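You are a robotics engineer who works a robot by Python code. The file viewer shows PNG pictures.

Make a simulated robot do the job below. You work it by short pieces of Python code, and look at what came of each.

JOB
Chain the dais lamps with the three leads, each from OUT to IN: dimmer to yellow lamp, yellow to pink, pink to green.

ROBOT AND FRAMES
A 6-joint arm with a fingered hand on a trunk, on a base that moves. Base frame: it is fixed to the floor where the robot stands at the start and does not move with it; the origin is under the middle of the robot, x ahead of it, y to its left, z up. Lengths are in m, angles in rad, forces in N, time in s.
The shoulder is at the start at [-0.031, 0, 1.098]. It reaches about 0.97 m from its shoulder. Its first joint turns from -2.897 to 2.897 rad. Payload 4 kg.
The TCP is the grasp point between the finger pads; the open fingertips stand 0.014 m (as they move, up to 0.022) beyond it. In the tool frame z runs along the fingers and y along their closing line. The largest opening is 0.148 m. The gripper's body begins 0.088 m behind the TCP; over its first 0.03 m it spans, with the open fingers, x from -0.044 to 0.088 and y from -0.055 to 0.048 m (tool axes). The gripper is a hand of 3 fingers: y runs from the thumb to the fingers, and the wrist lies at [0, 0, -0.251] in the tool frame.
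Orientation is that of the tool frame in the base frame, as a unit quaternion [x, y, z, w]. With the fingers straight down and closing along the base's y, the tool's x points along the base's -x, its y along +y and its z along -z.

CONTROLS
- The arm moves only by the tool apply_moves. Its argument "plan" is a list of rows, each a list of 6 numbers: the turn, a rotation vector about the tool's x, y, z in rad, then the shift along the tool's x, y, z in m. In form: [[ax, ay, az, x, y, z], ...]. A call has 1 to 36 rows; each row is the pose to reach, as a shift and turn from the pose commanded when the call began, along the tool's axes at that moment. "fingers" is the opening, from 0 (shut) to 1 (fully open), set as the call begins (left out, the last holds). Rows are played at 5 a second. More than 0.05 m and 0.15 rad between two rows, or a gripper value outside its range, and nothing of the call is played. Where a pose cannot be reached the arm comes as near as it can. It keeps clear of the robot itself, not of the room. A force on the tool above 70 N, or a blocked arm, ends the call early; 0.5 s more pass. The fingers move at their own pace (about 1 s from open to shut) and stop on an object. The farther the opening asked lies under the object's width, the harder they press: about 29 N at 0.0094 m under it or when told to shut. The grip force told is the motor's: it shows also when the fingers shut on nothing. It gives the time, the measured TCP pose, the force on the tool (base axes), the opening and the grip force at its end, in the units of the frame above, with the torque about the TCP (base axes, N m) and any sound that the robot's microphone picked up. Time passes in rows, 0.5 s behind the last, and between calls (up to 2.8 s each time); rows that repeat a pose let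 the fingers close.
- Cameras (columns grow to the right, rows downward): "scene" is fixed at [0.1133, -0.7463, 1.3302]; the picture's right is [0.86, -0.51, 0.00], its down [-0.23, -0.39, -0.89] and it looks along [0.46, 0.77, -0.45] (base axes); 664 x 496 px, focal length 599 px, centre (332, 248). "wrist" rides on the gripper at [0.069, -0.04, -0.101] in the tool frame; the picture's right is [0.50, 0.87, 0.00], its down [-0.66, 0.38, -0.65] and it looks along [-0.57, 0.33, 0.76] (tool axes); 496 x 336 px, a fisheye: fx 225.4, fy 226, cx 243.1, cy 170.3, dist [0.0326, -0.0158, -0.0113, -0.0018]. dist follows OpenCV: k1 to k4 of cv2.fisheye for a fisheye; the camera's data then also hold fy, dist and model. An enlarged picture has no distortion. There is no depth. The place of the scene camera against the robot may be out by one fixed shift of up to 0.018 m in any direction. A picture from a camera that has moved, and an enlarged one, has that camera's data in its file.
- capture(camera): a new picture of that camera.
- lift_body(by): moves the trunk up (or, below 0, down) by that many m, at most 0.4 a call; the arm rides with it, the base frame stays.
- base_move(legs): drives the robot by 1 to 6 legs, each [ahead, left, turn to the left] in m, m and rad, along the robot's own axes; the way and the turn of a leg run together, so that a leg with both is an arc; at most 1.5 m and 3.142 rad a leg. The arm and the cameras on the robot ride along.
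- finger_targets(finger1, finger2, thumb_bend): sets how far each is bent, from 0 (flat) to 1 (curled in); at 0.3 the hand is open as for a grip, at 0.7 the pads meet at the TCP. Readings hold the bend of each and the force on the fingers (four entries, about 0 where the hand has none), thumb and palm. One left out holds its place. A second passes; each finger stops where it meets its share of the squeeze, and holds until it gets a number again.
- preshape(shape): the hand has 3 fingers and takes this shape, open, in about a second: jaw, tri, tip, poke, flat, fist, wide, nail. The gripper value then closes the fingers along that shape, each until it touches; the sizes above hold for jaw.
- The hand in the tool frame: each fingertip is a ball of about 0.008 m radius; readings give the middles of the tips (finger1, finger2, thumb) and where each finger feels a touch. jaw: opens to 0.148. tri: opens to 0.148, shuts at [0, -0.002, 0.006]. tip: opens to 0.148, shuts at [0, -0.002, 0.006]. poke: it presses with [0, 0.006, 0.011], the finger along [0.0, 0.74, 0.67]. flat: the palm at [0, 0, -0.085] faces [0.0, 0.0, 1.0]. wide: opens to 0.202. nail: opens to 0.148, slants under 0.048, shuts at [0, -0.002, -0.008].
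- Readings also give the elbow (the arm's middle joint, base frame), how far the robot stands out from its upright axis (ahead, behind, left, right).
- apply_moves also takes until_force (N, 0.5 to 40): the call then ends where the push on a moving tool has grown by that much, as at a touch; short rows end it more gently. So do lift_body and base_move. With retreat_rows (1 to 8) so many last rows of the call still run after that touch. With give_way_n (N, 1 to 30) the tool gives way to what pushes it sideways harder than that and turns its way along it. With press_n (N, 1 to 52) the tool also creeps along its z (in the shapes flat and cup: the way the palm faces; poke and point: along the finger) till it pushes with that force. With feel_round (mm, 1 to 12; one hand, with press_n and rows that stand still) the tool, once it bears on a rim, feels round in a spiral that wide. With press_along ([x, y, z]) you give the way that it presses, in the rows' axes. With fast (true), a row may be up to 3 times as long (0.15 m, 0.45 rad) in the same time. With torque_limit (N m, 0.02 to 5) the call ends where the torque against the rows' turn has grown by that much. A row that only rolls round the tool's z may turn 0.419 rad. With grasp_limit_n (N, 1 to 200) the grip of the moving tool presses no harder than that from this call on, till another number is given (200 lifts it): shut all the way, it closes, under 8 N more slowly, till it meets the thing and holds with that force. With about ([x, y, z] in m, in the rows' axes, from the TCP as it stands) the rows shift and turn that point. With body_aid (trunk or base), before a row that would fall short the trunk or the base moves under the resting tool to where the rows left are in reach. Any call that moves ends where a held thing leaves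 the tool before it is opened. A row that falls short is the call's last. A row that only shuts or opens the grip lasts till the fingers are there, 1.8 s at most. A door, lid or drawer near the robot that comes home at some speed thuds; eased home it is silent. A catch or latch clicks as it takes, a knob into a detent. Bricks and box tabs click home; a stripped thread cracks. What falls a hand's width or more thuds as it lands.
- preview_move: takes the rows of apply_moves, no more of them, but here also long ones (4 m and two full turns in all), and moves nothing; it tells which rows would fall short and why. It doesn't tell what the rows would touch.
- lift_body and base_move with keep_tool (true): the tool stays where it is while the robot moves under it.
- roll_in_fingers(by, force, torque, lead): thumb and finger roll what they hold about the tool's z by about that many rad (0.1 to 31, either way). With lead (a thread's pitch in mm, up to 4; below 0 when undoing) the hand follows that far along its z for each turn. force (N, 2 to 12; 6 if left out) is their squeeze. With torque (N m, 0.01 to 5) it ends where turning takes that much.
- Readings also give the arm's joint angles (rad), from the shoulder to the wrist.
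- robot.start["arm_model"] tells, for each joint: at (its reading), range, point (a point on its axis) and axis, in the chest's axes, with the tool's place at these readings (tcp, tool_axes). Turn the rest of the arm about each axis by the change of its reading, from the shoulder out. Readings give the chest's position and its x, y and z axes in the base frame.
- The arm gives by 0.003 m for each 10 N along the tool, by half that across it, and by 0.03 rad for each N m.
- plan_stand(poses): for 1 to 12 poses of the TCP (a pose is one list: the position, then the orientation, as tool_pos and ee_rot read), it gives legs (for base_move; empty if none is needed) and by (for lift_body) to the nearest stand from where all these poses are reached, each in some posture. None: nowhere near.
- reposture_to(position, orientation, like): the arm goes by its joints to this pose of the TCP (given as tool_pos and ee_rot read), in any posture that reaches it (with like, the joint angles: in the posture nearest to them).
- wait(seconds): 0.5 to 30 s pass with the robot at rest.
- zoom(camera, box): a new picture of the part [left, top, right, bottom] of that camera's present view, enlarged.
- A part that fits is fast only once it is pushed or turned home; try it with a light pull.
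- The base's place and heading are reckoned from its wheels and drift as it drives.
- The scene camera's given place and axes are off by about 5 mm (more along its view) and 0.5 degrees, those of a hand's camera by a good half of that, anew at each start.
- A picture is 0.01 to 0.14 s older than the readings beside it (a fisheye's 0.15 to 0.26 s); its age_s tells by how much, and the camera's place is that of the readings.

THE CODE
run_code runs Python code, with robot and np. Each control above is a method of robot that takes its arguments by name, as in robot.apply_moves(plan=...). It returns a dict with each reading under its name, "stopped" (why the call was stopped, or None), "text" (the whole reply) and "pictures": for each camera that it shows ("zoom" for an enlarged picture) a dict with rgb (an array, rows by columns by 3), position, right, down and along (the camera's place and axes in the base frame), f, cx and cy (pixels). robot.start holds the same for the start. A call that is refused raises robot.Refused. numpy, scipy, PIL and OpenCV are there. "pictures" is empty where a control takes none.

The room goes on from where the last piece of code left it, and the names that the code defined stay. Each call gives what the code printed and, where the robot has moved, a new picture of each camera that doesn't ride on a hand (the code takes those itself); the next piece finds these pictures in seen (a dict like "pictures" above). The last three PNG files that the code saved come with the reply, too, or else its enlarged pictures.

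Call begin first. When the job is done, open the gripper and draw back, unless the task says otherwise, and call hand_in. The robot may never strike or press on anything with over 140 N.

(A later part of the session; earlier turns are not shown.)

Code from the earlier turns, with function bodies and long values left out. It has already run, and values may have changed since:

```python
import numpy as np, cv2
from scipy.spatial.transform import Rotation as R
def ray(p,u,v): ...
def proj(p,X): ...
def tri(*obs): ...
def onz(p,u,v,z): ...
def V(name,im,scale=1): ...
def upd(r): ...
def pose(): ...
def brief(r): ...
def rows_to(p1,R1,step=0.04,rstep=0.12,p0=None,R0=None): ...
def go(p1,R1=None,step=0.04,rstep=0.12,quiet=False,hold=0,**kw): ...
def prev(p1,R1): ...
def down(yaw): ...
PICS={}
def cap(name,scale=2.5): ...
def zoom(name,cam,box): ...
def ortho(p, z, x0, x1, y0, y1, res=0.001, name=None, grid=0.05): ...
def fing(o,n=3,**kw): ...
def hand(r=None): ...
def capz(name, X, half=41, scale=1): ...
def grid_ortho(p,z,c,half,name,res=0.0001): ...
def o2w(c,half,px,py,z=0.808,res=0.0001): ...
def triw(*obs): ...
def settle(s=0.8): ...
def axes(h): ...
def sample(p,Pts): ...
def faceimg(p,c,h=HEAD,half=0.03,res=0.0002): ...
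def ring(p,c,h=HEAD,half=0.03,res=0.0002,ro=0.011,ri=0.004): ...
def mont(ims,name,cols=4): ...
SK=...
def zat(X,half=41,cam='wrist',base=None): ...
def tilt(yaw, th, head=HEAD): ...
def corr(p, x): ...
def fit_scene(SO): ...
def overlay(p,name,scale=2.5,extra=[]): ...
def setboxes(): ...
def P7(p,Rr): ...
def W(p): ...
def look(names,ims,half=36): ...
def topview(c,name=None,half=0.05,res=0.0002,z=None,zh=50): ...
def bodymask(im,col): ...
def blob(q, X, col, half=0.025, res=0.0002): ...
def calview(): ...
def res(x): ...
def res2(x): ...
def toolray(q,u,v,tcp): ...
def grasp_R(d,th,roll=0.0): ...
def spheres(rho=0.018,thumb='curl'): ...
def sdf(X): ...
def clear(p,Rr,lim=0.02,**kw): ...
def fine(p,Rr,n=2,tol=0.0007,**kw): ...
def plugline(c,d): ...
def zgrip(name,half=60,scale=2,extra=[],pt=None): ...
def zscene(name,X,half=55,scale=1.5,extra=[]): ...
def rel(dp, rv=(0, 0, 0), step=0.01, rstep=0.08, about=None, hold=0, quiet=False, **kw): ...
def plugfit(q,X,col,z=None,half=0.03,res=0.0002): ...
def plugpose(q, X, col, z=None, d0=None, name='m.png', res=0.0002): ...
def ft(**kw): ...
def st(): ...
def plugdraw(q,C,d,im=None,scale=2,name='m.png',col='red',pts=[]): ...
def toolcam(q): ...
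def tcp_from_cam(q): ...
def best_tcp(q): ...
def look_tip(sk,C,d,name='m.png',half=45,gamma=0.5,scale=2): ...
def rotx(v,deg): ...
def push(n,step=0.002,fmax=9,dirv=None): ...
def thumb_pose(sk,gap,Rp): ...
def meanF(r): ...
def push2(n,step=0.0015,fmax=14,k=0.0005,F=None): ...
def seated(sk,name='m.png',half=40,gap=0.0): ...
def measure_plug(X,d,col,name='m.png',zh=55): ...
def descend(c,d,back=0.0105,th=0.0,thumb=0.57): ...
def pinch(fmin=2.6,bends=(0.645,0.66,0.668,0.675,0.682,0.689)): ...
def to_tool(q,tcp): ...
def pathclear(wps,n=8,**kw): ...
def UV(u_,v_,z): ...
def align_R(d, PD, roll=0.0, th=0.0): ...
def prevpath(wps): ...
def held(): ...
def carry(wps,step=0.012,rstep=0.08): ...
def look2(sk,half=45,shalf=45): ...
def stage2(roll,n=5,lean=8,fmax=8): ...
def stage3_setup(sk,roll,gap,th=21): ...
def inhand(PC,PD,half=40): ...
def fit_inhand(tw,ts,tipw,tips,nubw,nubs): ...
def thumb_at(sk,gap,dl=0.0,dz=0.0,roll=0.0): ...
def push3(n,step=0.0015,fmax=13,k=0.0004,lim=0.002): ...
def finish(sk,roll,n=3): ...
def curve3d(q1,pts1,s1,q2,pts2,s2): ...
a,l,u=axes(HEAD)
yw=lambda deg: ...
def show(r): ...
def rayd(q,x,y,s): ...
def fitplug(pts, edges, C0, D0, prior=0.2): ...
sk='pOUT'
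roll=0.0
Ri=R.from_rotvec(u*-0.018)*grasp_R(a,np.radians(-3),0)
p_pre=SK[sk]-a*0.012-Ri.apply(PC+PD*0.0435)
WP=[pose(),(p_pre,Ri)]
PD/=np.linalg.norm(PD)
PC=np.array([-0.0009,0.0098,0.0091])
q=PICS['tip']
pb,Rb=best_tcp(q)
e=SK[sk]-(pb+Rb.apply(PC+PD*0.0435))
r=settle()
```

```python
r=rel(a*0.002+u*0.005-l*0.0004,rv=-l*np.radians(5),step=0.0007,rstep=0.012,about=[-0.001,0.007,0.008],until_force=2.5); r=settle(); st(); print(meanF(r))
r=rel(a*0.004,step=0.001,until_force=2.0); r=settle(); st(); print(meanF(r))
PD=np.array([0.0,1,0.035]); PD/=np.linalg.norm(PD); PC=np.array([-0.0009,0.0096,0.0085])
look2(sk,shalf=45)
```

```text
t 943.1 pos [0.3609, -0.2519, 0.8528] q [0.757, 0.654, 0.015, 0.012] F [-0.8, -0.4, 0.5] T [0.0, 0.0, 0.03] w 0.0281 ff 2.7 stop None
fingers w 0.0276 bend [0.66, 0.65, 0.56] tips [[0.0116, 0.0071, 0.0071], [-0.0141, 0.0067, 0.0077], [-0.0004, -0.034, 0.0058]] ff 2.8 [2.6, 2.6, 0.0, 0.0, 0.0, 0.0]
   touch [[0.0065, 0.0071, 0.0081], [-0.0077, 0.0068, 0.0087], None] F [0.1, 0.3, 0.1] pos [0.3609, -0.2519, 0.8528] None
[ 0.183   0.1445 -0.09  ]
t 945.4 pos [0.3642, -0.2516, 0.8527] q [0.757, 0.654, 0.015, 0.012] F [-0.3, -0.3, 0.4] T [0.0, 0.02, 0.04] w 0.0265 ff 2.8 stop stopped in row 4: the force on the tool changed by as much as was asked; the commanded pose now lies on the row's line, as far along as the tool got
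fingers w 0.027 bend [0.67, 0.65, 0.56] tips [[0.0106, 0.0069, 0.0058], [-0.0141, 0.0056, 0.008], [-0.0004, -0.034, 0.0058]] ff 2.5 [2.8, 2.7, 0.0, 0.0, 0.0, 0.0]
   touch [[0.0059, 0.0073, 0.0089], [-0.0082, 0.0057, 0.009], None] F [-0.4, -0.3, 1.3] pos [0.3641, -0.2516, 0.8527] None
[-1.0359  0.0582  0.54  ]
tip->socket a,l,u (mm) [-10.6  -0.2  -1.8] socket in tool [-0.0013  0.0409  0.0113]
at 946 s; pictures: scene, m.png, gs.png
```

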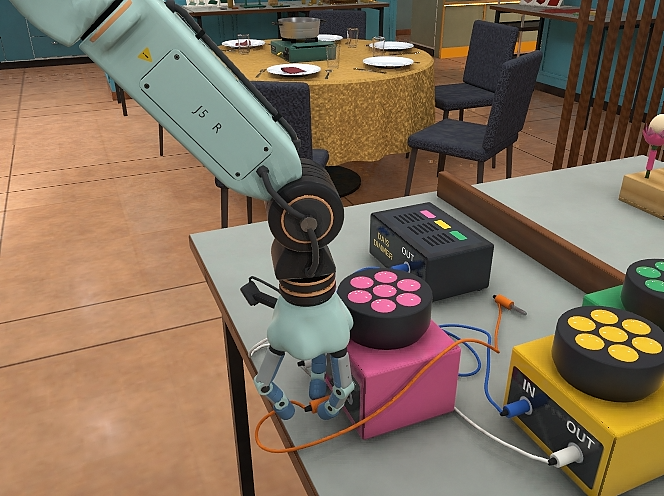

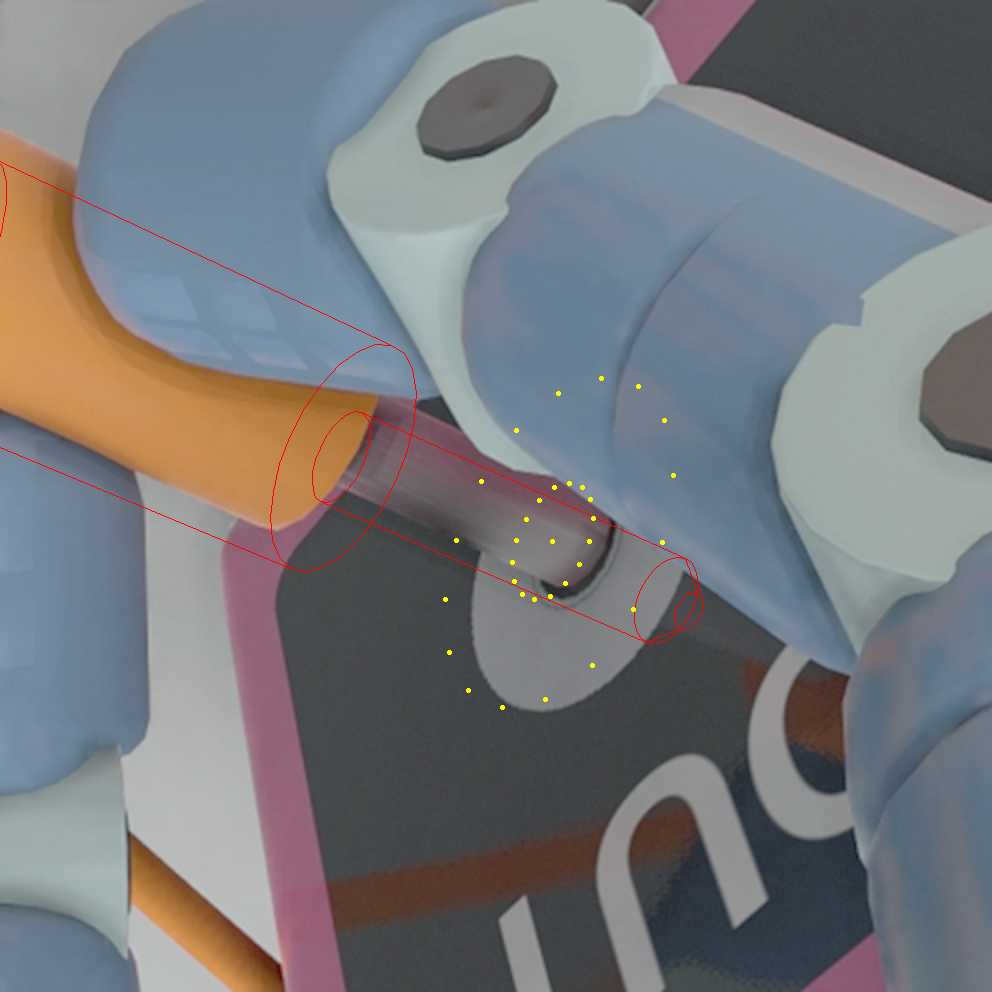

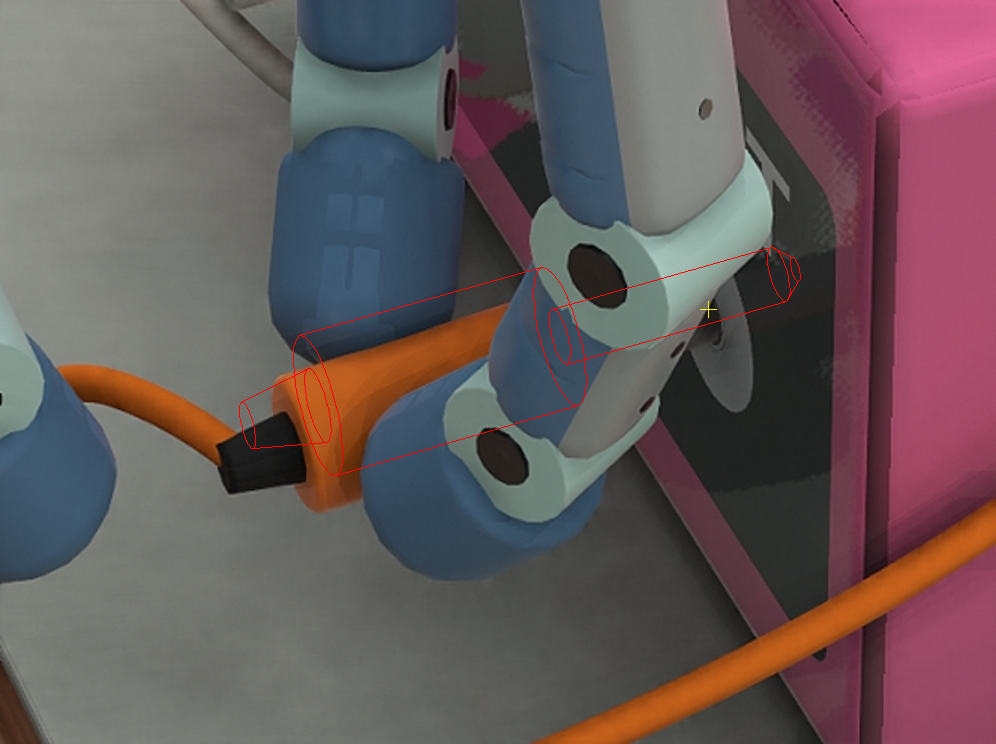

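```python
r=rel(u*0.001,rv=-l*np.radians(8),rstep=0.02,about=[-0.001,0.0065,0.009],quiet=True); st()
for b in [0.59,0.61,0.625,0.637,0.648,0.66,0.672]:
    r=ft(thumb_bend=b)
    if r['finger forces'][4]>0.5: break
r=push2(5,fmax=8); settle()
print(clear(*pose(),rho=0.014,thumb=0.022))
zgrip('g2'); zscene('gs',SK[sk]-a*0.035,half=45)
```

```text
fingers w 0.0272 bend [0.67, 0.65, 0.56] tips [[0.0106, 0.0069, 0.0058], [-0.0141, 0.0056, 0.008], [-0.0004, -0.034, 0.0058]] ff 2.7 [2.7, 2.7, 0.0, 0.1, 0.1, 0.1]
   touch [[0.0058, 0.0066, 0.009], [-0.0082, 0.006, 0.0095], None] F [-0.2, -0.1, 0.2] pos [0.3629, -0.2505, 0.8526] None
fingers w 0.0231 bend [0.66, 0.66, 0.59] tips [[0.0127, 0.0061, 0.0062], [-0.0134, 0.0063, 0.0065], [0.0001, -0.0294, 0.0067]] ff 2.0 [2.0, 2.2, 0.0, 0.0, 0.0, 0.1]
   touch [[0.0073, 0.0072, 0.0092], [-0.0064, 0.0057, 0.0089], None] F [0.2, 0.2, -0.4] pos [0.363, -0.2508, 0.8525] None
fingers w 0.0188 bend [0.67, 0.66, 0.61] tips [[0.0116, 0.0069, 0.0062], [-0.0124, 0.0064, 0.0079], [0.0003, -0.025, 0.006]] ff 2.8 [2.8, 2.7, 0.0, 0.1, 0.0, 0.0]
   touch [[0.0066, 0.0072, 0.0073], [-0.0069, 0.0061, 0.0093], None] F [-1.2, -1.0, 0.1] pos [0.3629, -0.2506, 0.8525] None
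fingers w 0.0173 bend [0.66, 0.66, 0.62] tips [[0.0126, 0.0071, 0.0063], [-0.0133, 0.0062, 0.0064], [-0.0005, -0.0225, 0.0067]] ff 1.9 [2.2, 2.0, 0.0, 0.1, 0.1, 0.1]
   touch [[0.0071, 0.0061, 0.0089], [-0.0069, 0.0059, 0.0087], None] F [-0.9, 0.2, 1.0] pos [0.3629, -0.2507, 0.8526] None
fingers w 0.0163 bend [0.67, 0.66, 0.63] tips [[0.0118, 0.0074, 0.0056], [-0.0123, 0.006, 0.0082], [-0.0001, -0.0209, 0.0059]] ff 2.4 [2.5, 2.3, 0.0, 0.0, 0.2, 0.0]
   touch [[0.0073, 0.0068, 0.009], [-0.0067, 0.0065, 0.0088], None] F [-1.3, -0.7, -0.2] pos [0.3628, -0.2507, 0.8525] None
fingers w 0.014 bend [0.66, 0.66, 0.65] tips [[0.0119, 0.0071, 0.007], [-0.0123, 0.006, 0.0082], [0.0005, -0.0192, 0.0074]] ff 3.9 [2.9, 2.2, 0.1, 0.0, 2.7, 0.1]
   touch [[0.007, 0.0071, 0.009], [-0.0074, 0.0063, 0.0102], [-0.0004, -0.0129, 0.0081]] F [-2.8, 0.5, 1.0] pos [0.3612, -0.2504, 0.8515] None
step 1.5 tcp u 0.3927 z 0.8531 thumb u 0.3740 z 0.8435 F [-3.1 -0.6  0.7] ff [1.8, 2.4, 2.7] touch [[0.0069, 0.008, 0.0093], [-0.0054, 0.0042, 0.0089], [0.0, -0.014, 0.0072]] [] None
step 1.5 tcp u 0.3924 z 0.8541 thumb u 0.3737 z 0.8445 F [-4.8  0.3  0.6] ff [3.4, 2.6, 4.1] touch [[0.0072, 0.0063, 0.0091], [-0.0066, 0.0048, 0.0102], [0.0004, -0.0138, 0.0079]] [] None
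step 1.5 tcp u 0.3943 z 0.8538 thumb u 0.3755 z 0.8442 F [-5.8 -0.2  0.9] ff [3.2, 2.5, 4.4] touch [[0.0065, 0.0048, 0.009], [-0.0072, 0.0048, 0.0104], [0.0004, -0.0145, 0.0067]] [] None
step 1.5 tcp u 0.3944 z 0.8538 thumb u 0.3756 z 0.8442 F [-5.3  0.3  0.7] ff [3.2, 2.6, 4.6] touch [[0.0069, 0.0061, 0.0092], [-0.0068, 0.0047, 0.01], [-0.0003, -0.0135, 0.0067]] [] None
step 1.5 tcp u 0.3947 z 0.8538 thumb u 0.3760 z 0.8442 F [-5.9 -0.9  1.4] ff [2.4, 2.7, 5.2] touch [[0.0069, 0.0075, 0.0096], [-0.0063, 0.0047, 0.0107], [-0.0005, -0.014, 0.0066]] [] None
{'f1-p': 0.0129, 'f2-p': 0.0142, 'palm-p': 0.0172}
at 960 s; pictures: scene, g2.png, gs.png
```

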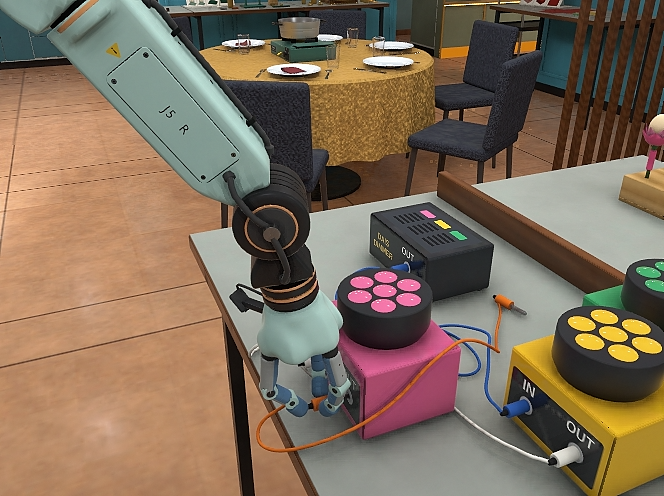

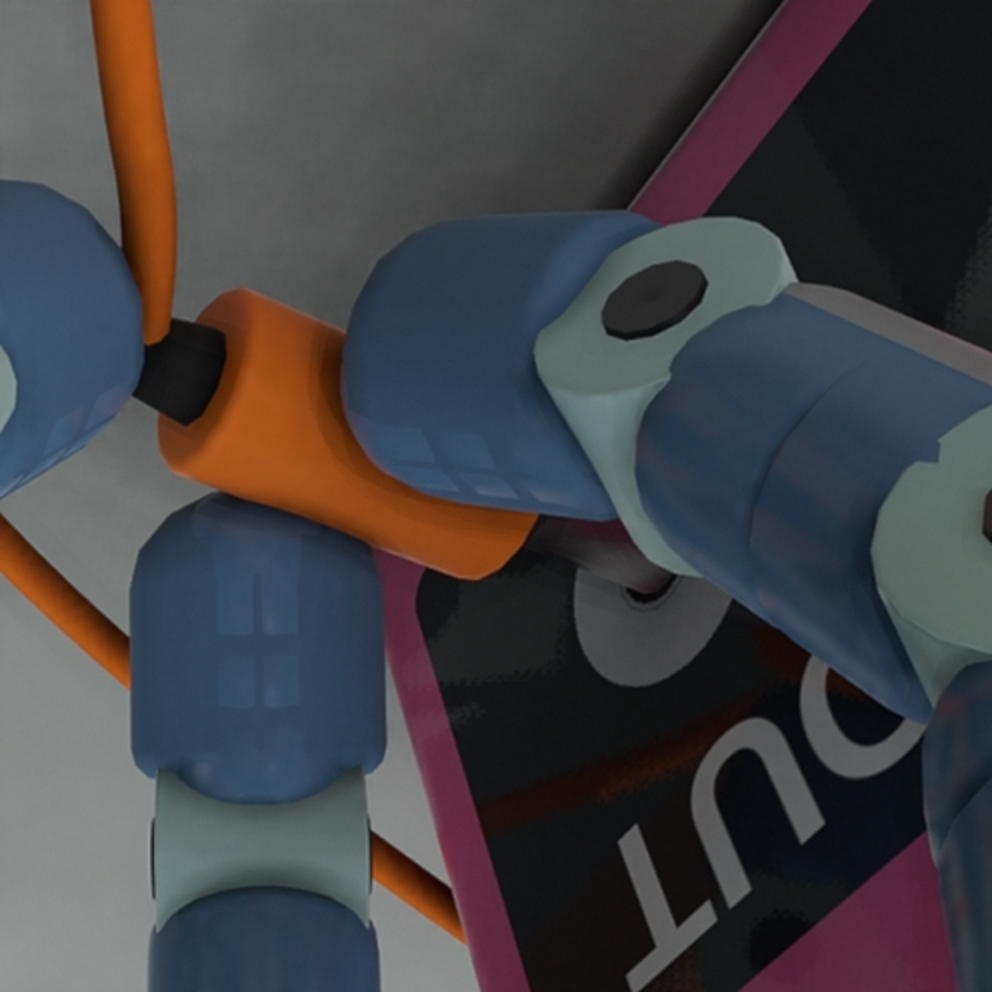

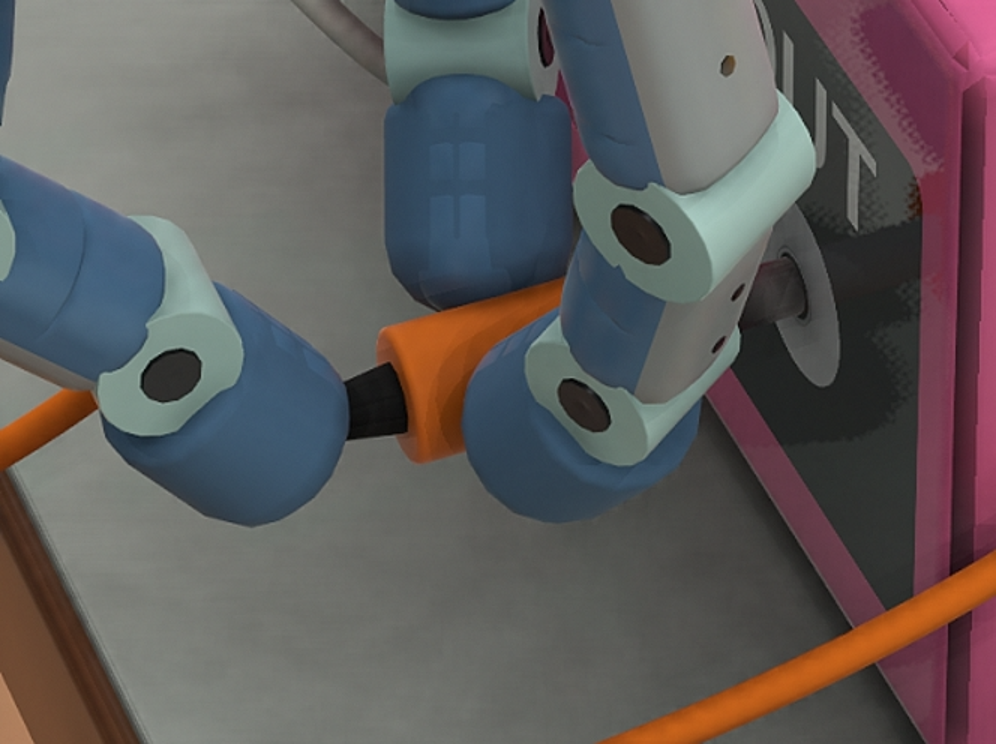

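```python
r=push2(4,fmax=8,k=0.0007); settle()
print(clear(*pose(),rho=0.014,thumb=0.022))
zgrip('g2'); zscene('gs',SK[sk]-a*0.035,half=45)
```

```text
step 1.5 tcp u 0.3993 z 0.8549 thumb u 0.3797 z 0.8445 F [-4.3 -0.9  1. ] ff [1.0, 1.7, 3.0] touch [[0.0066, 0.0038, 0.0097], [-0.0067, 0.0048, 0.01], [0.0008, -0.0153, 0.0086]] [] None
step 1.5 tcp u 0.4002 z 0.8559 thumb u 0.3814 z 0.8461 F [-4.   0.2  0.8] ff [2.0, 2.0, 3.8] touch [[0.0072, 0.0088, 0.0103], [-0.0051, 0.0043, 0.0103], [0.0001, -0.0134, 0.0073]] [] None
step 1.5 tcp u 0.4003 z 0.8560 thumb u 0.3825 z 0.8463 F [-3.4 -0.4  0.4] ff [2.4, 2.3, 3.4] touch [[0.0069, 0.004, 0.0103], [-0.006, 0.0044, 0.01], [0.0004, -0.0148, 0.008]] [] None
step 1.5 tcp u 0.4012 z 0.8556 thumb u 0.3815 z 0.8452 F [-7.4 -1.3  1.5] ff [1.7, 2.1, 5.8] touch [[0.0076, 0.0105, 0.0123], [-0.0059, 0.0043, 0.0108], [0.0007, -0.0142, 0.0085]] [] None
{'f1-p': 0.0063, 'f2-p': 0.0076, 'palm-p': 0.0109}
at 966 s; pictures: scene, g2.png, gs.png
```

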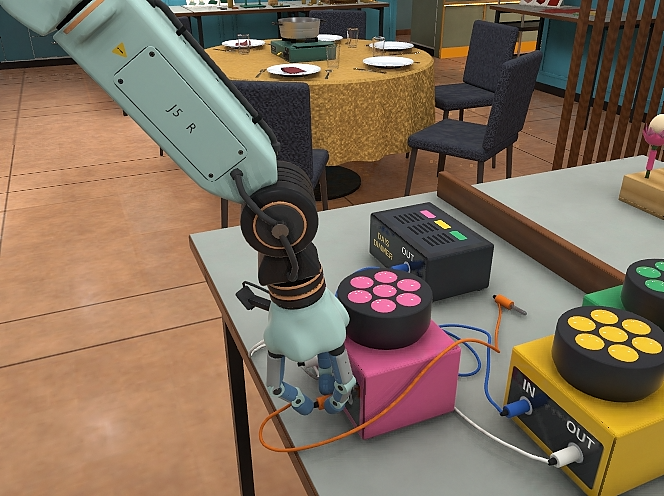

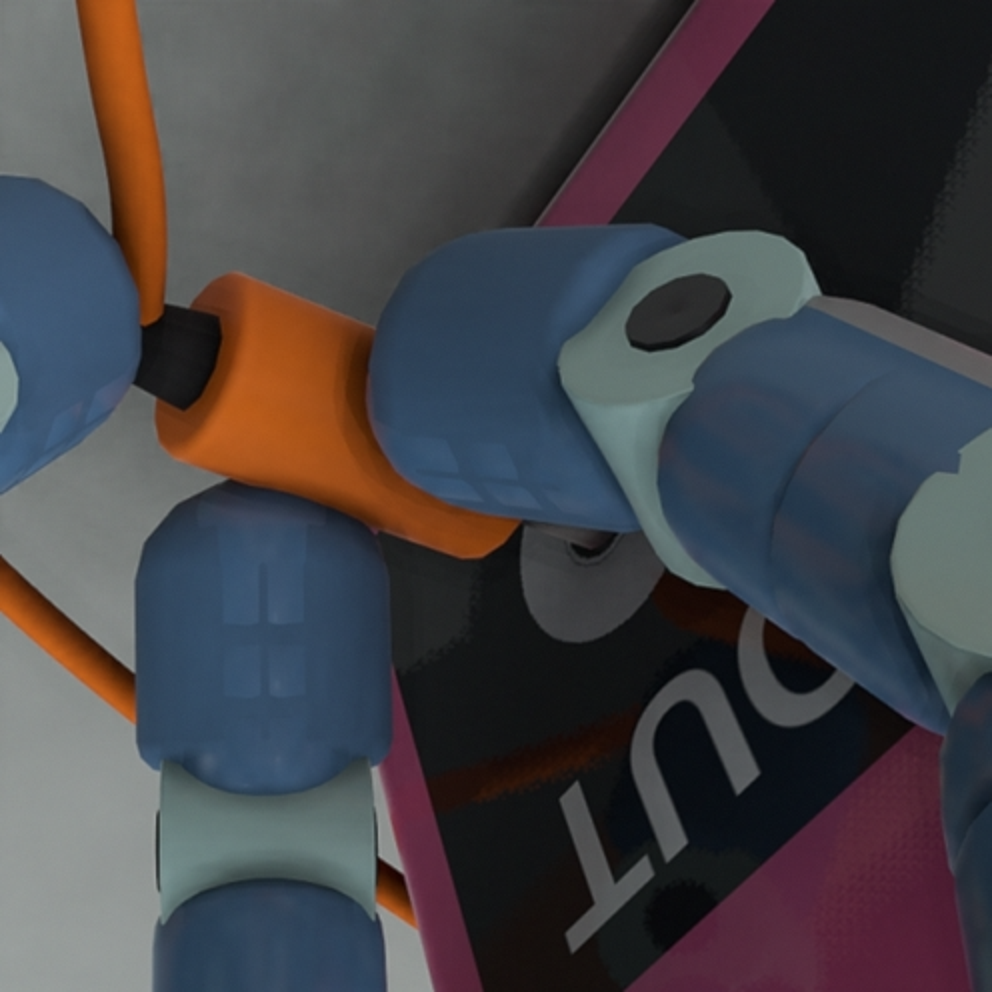

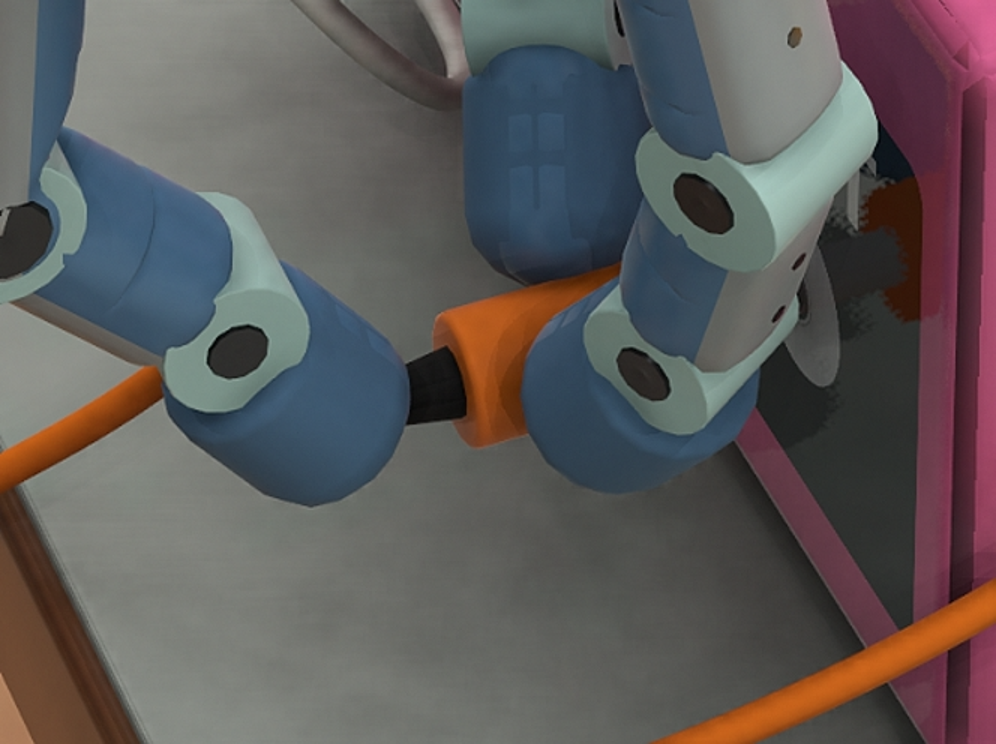

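```python
stage3_setup(sk,roll,0.011)
thumb_at(sk,0.014,dl=0,dz=0.0005,roll=roll)
zgrip('g2'); zscene('gs',SK[sk]-a*0.035,half=45)
```

```text
fingers w 0.0283 bend [0.62, 0.62, 0.6] tips [[0.019, 0.0117, 0.0061], [-0.0185, 0.01, 0.0076], [-0.0002, -0.0274, 0.0063]] ff 0.0 [0.0, 0.0, 0.1, 0.0, 0.1, 0.0]
   touch None F [-1.3, 0.0, 0.4] pos [0.373, -0.2549, 0.8565] None
clear {} {'f2-p': 0.0071, 'f1-p': 0.0071}
fingers w 0.0166 bend [0.62, 0.62, 0.67] tips [[0.0204, 0.0119, 0.0074], [-0.0191, 0.0104, 0.0063], [0.0004, -0.0133, 0.006]] ff 0.1 [0.0, 0.0, 0.0, 0.1, 0.0, 0.1]
   touch None F [0.9, -0.1, -0.9] pos [0.3581, -0.2528, 0.8541] None
thumb move [ 1.4 -0.5 -0.6]
fingers w 0.0166 bend [0.62, 0.62, 0.67] tips [[0.0204, 0.0119, 0.0074], [-0.0191, 0.0104, 0.0063], [0.0004, -0.0133, 0.006]] ff 0.2 [0.1, 0.1, 0.0, 0.0, 0.1, 0.0]
   touch None F [-0.9, -0.6, -1.2] pos [0.3584, -0.253, 0.8538] None
at 973 s; pictures: scene, g2.png, gs.png
```

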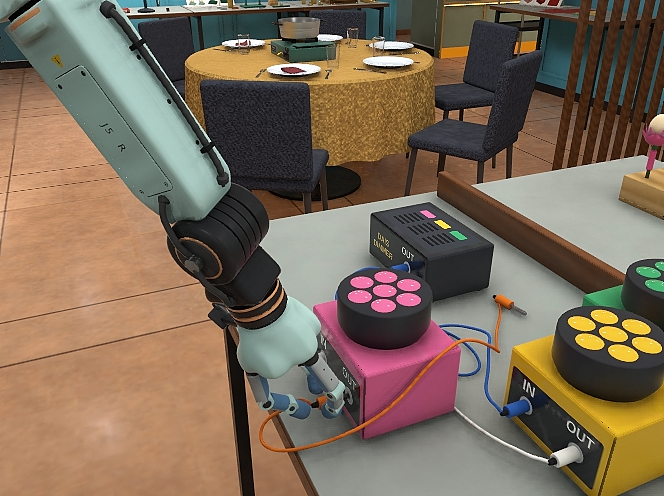

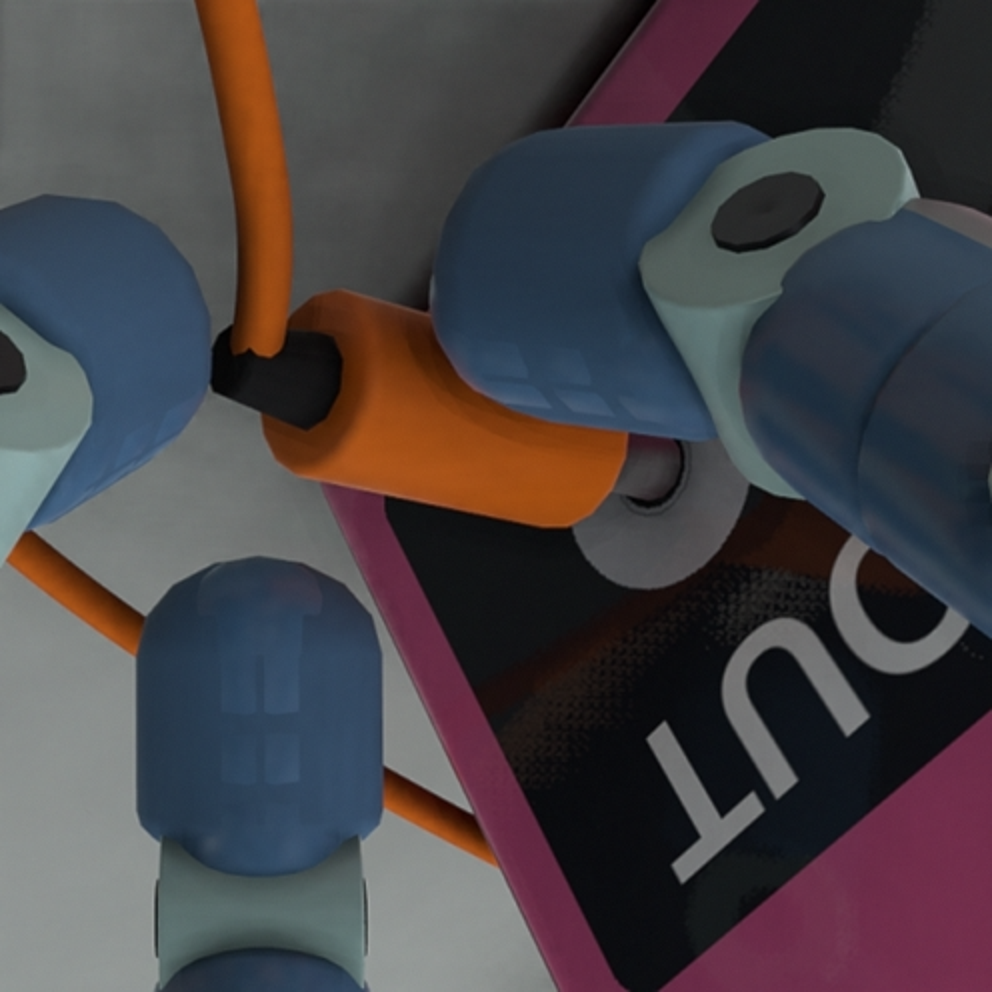

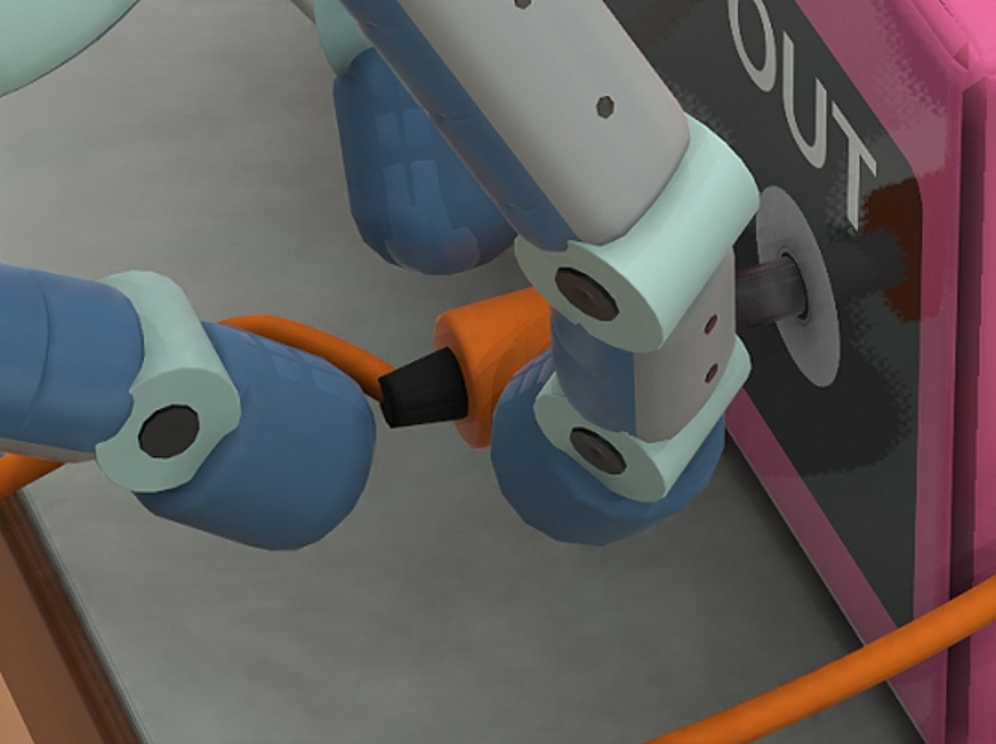

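```python
r=push3(12,step=0.0012,fmax=13,k=0.0007,lim=0.006)
settle(); print(clear(*pose(),rho=0.023,thumb=0.018))
zgrip('g2'); zscene('gs',SK[sk]-a*0.035,half=45)
```

```text
step 1.2 cum [ 0.2 -0. ] thumb u 0.3794 z 0.8432 F [ 0.3 -0.4  0.1] ff [0.0, 0.0, 0.0] tip [0.0004, -0.0133, 0.006] touch None [] None
step 1.2 cum [-0.1  0. ] thumb u 0.3815 z 0.8429 F [ 0.1 -0.4  0. ] ff [0.1, 0.1, 0.1] tip [0.0001, -0.0132, 0.0062] touch None [] None
step 1.2 cum [-0.4  0. ] thumb u 0.3821 z 0.8417 F [-1.7 -0.   0.2] ff [0.1, 0.1, 1.8] tip [0.0002, -0.013, 0.007] touch [None, None, [-0.0001, -0.0067, 0.0086]] [] None
step 1.2 cum [-0.4  0.2] thumb u 0.3825 z 0.8440 F [-3.9 -0.3  0.6] ff [0.0, 0.0, 4.0] tip [0.0002, -0.0118, 0.0068] touch [None, None, [-0.0002, -0.0059, 0.0089]] [] None
step 1.2 cum [-0.6  0.7] thumb u 0.3819 z 0.8451 F [-4.9 -0.   1.8] ff [0.1, 0.0, 0.7] tip [-0.0002, -0.0148, 0.0032] touch [None, None, [-0.0006, -0.0088, 0.0063]] [] None
step 1.2 cum [-0.6  1.7] thumb u 0.3824 z 0.8450 F [-6.6 -0.3  3. ] ff [0.0, 0.0, 6.8] tip [0.0002, -0.0137, 0.0067] touch [None, None, [0.0011, -0.0076, 0.0088]] [] None
step 0.0 cum [-0.8  2.7] thumb u 0.3833 z 0.8449 F [-6.6  0.1  2.7] ff [0.1, 0.0, 6.3] tip [0.0002, -0.0137, 0.0067] touch [None, None, [0.0006, -0.0087, 0.0092]] [] None
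step 0.0 cum [-0.8  3.7] thumb u 0.3846 z 0.8477 F [-5.2 -0.4  1. ] ff [0.0, 0.0, 4.7] tip [0.0, -0.0126, 0.0062] touch [None, None, [0.0005, -0.0095, 0.0104]] [] None
step 1.2 cum [-1.1  4.4] thumb u 0.3829 z 0.8454 F [-6.  -0.1  1.3] ff [0.0, 0.0, 5.6] tip [-0.0002, -0.0149, 0.0068] touch [None, None, [0.0017, -0.0099, 0.0108]] [] None
step 1.2 cum [-1.1  5.2] thumb u 0.3831 z 0.8463 F [-6.4  0.1  1.4] ff [0.0, 0.1, 5.9] tip [-0.0002, -0.0149, 0.0068] touch [None, None, [0.001, -0.0115, 0.0116]] [] None
step 1.2 cum [-1.  6.] thumb u 0.3843 z 0.8477 F [-7.8 -0.5  1.5] ff [0.0, 0.0, 6.8] tip [-0.0004, -0.015, 0.0065] touch [None, None, [0.0009, -0.0129, 0.0122]] [] None
step 1.2 cum [-1.4  6. ] thumb u 0.3847 z 0.8480 F [-7.7  0.1  1.8] ff [0.0, 0.0, 6.9] tip [-0.0004, -0.015, 0.0065] touch [None, None, [0.0009, -0.0123, 0.0119]] [] None
{'f1-p': 0.016, 'f2-p': 0.0161}
at 989 s; pictures: scene, g2.png, gs.png
```

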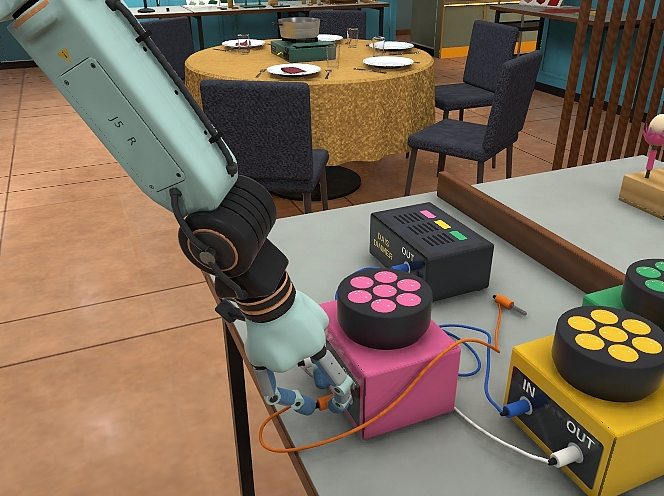

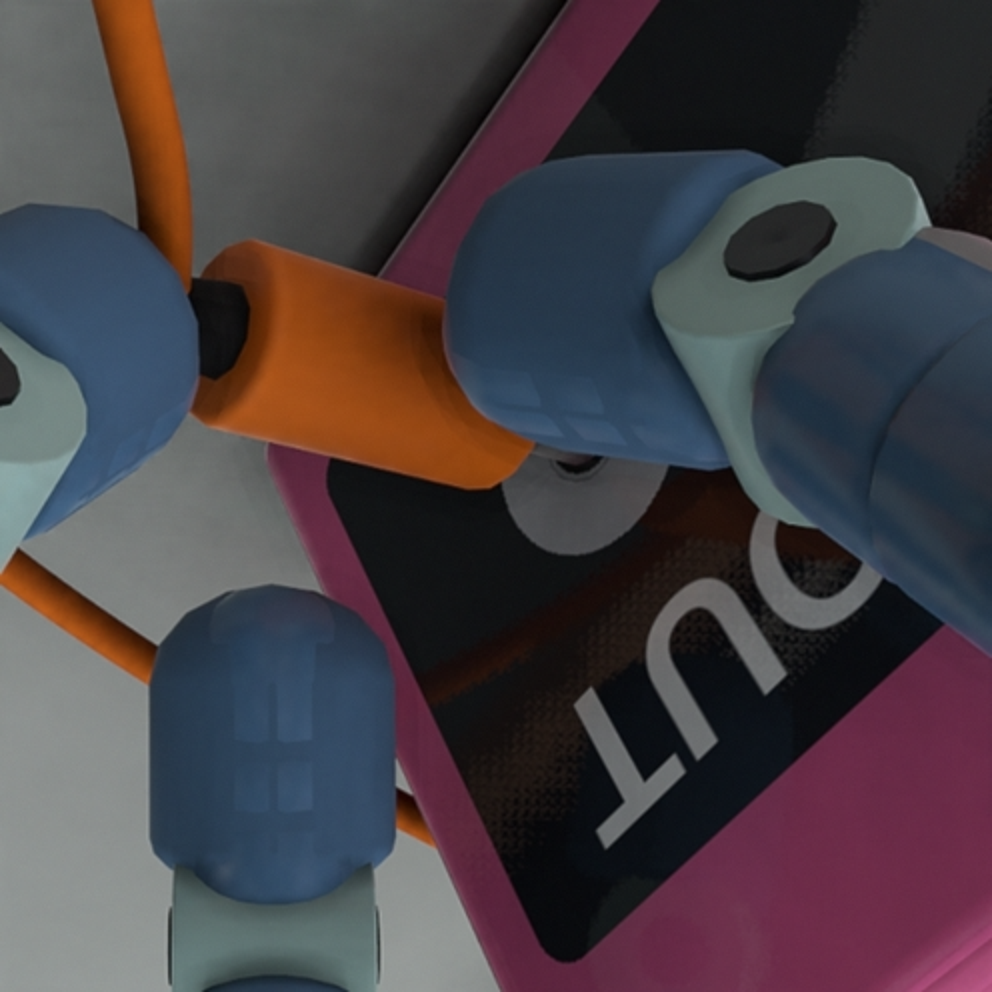

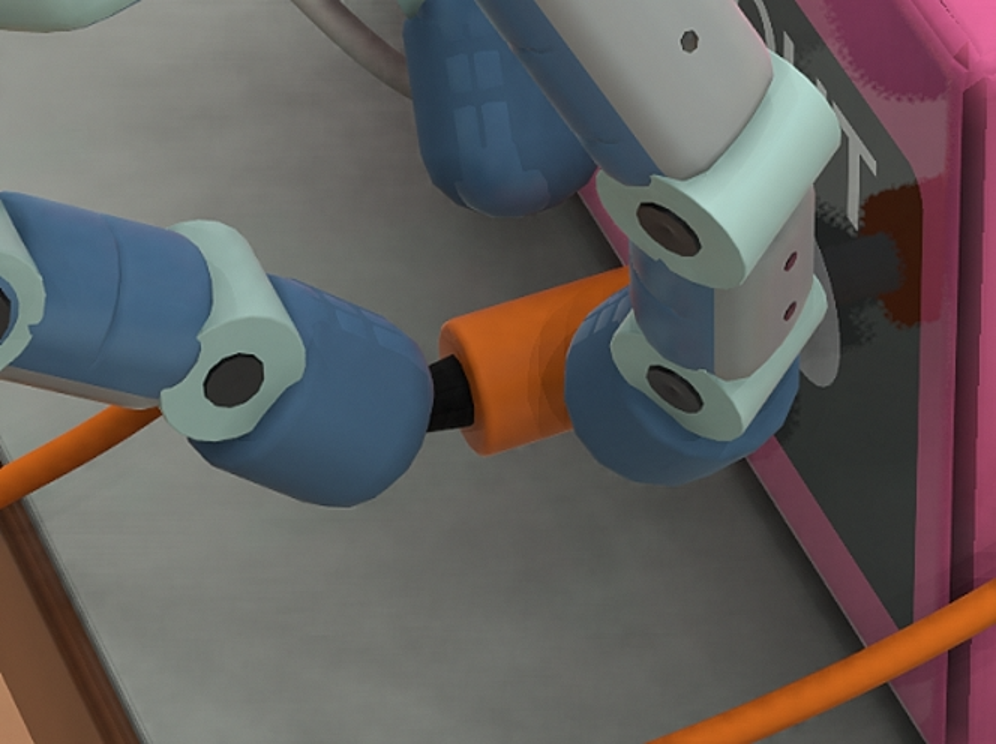

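```python
rel(-a*0.011,step=0.002,quiet=True)
ft(thumb_bend=0.66); ft(thumb_bend=0.675); settle()
thumb_at(sk,0.0125,dl=0,dz=-0.0008,roll=roll)
zgrip('g2'); zscene('gs',SK[sk]-a*0.035,half=45)
```

```text
fingers w 0.0183 bend [0.62, 0.62, 0.66] tips [[0.0204, 0.0119, 0.0074], [-0.0191, 0.0104, 0.0063], [-0.0005, -0.0148, 0.0063]] ff 0.1 [0.0, 0.0, 0.0, 0.1, 0.0, 0.0]
   touch None F [0.7, -0.3, 0.2] pos [0.359, -0.2549, 0.8597] None
fingers w 0.0169 bend [0.62, 0.62, 0.67] tips [[0.0204, 0.0119, 0.0074], [-0.0191, 0.0104, 0.0063], [0.0, -0.0128, 0.0057]] ff 0.1 [0.1, 0.1, 0.1, 0.1, 0.0, 0.1]
   touch None F [-0.2, 0.4, 0.3] pos [0.359, -0.2549, 0.8597] None
thumb move [ 1.1  1.2 -7.4]
fingers w 0.0169 bend [0.62, 0.62, 0.67] tips [[0.0204, 0.0119, 0.0074], [-0.0191, 0.0104, 0.0063], [0.0, -0.0128, 0.0057]] ff 0.2 [0.0, 0.0, 0.1, 0.0, 0.0, 0.1]
   touch None F [-0.8, -0.7, 0.6] pos [0.3611, -0.2535, 0.8508] None
at 995 s; pictures: scene, g2.png, gs.png
```

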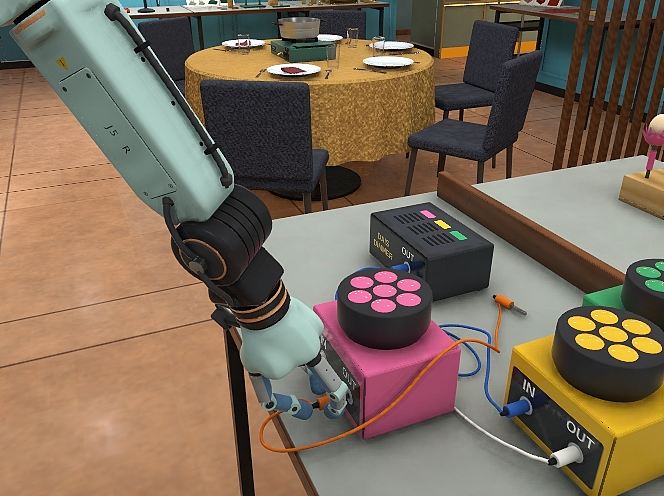

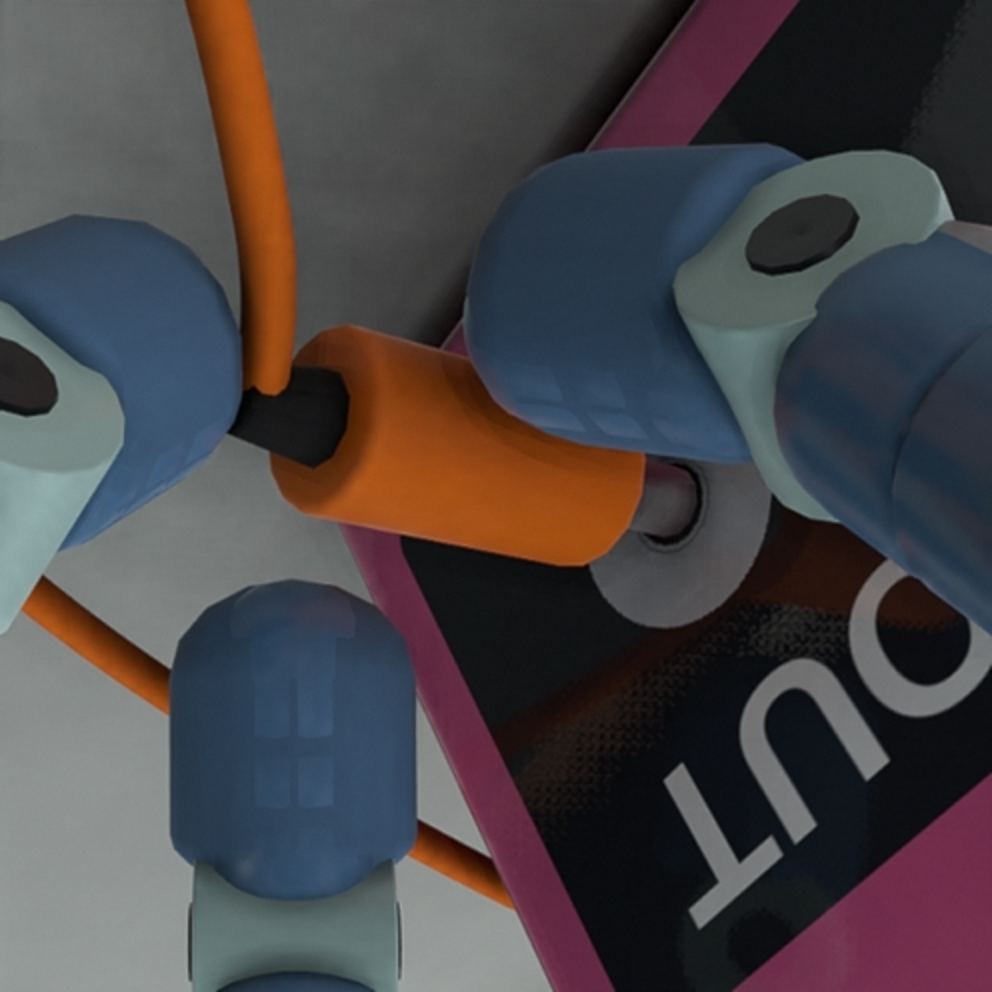

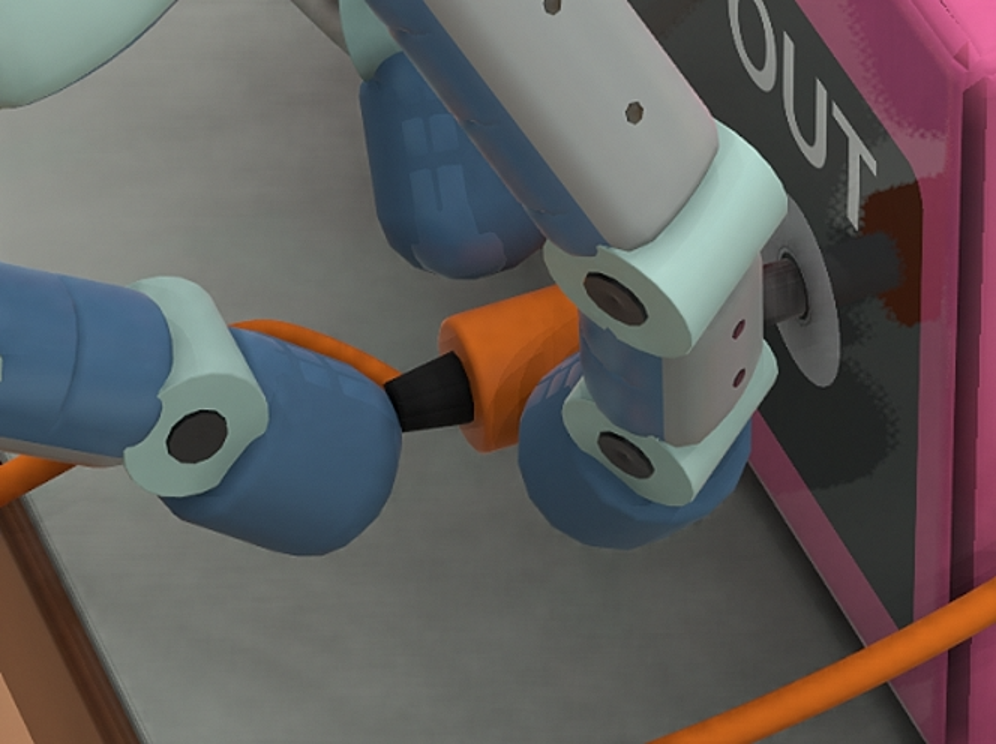

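```python
r=push3(9,step=0.0012,fmax=11,k=0.0003,lim=0.0015)
settle(); print(clear(*pose(),rho=0.023,thumb=0.018))
zgrip('g2'); zscene('gs',SK[sk]-a*0.035,half=45)
```

```text
step 1.2 cum [ 0. -0.] thumb u 0.3813 z 0.8411 F [-0.6  0.1 -0.1] ff [0.0, 0.0, 0.2] tip [-0.0002, -0.0141, 0.0063] touch None [] None
step 1.2 cum [ 0.1 -0.1] thumb u 0.3816 z 0.8406 F [-2.  -0.   0.4] ff [0.0, 0.0, 1.3] tip [-0.0004, -0.0139, 0.007] touch [None, None, [0.0001, -0.0072, 0.0076]] [] None
step 1.2 cum [0.1 0.1] thumb u 0.3813 z 0.8484 F [-3.4  0.1 -0.3] ff [0.0, 0.0, 1.5] tip [0.0002, -0.0137, 0.0008] touch [None, None, [-0.0007, -0.0064, 0.0042]] [] None
step 1.2 cum [ 0.1 -0. ] thumb u 0.3836 z 0.8447 F [-9.8 -0.3  2.8] ff [0.0, 0.0, 9.0] tip [0.0001, -0.0104, 0.0042] touch [None, None, [-0.0001, -0.0054, 0.0078]] [] None
step 0.0 cum [-0.   0.8] thumb u 0.3834 z 0.8455 F [-9.1 -0.5  2.1] ff [0.0, 0.0, 7.9] tip [-0.0006, -0.0106, 0.0051] touch [None, None, [0.0002, -0.0062, 0.008]] [] None
step 1.2 cum [-0.2  1.4] thumb u 0.3838 z 0.8455 F [-11.1  -0.9   3.3] ff [0.1, 0.1, 9.9] tip [-0.0006, -0.0106, 0.0051] touch [None, None, [0.0001, -0.0072, 0.008]] [] None
step 0.0 cum [-0.4  1.5] thumb u 0.3850 z 0.8461 F [-10.6  -0.2   2.8] ff [0.0, 0.1, 9.8] tip [-0.0006, -0.0106, 0.0051] touch [None, None, [-0.0003, -0.0071, 0.0084]] [] None
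step 0.0 cum [-0.5  1.5] thumb u 0.3850 z 0.8460 F [-10.7  -0.5   3. ] ff [0.1, 0.0, 9.8] tip [-0.0006, -0.0106, 0.0051] touch [None, None, [0.0006, -0.0064, 0.0084]] [] None
step 0.0 cum [-0.7  1.5] thumb u 0.3850 z 0.8460 F [-10.3  -0.2   2.8] ff [0.1, 0.0, 9.3] tip [-0.0006, -0.0106, 0.0051] touch [None, None, [-0.0005, -0.007, 0.008]] [] None
{'f1-p': 0.0194, 'f2-p': 0.0196}
at 1006 s; pictures: scene, g2.png, gs.png
```

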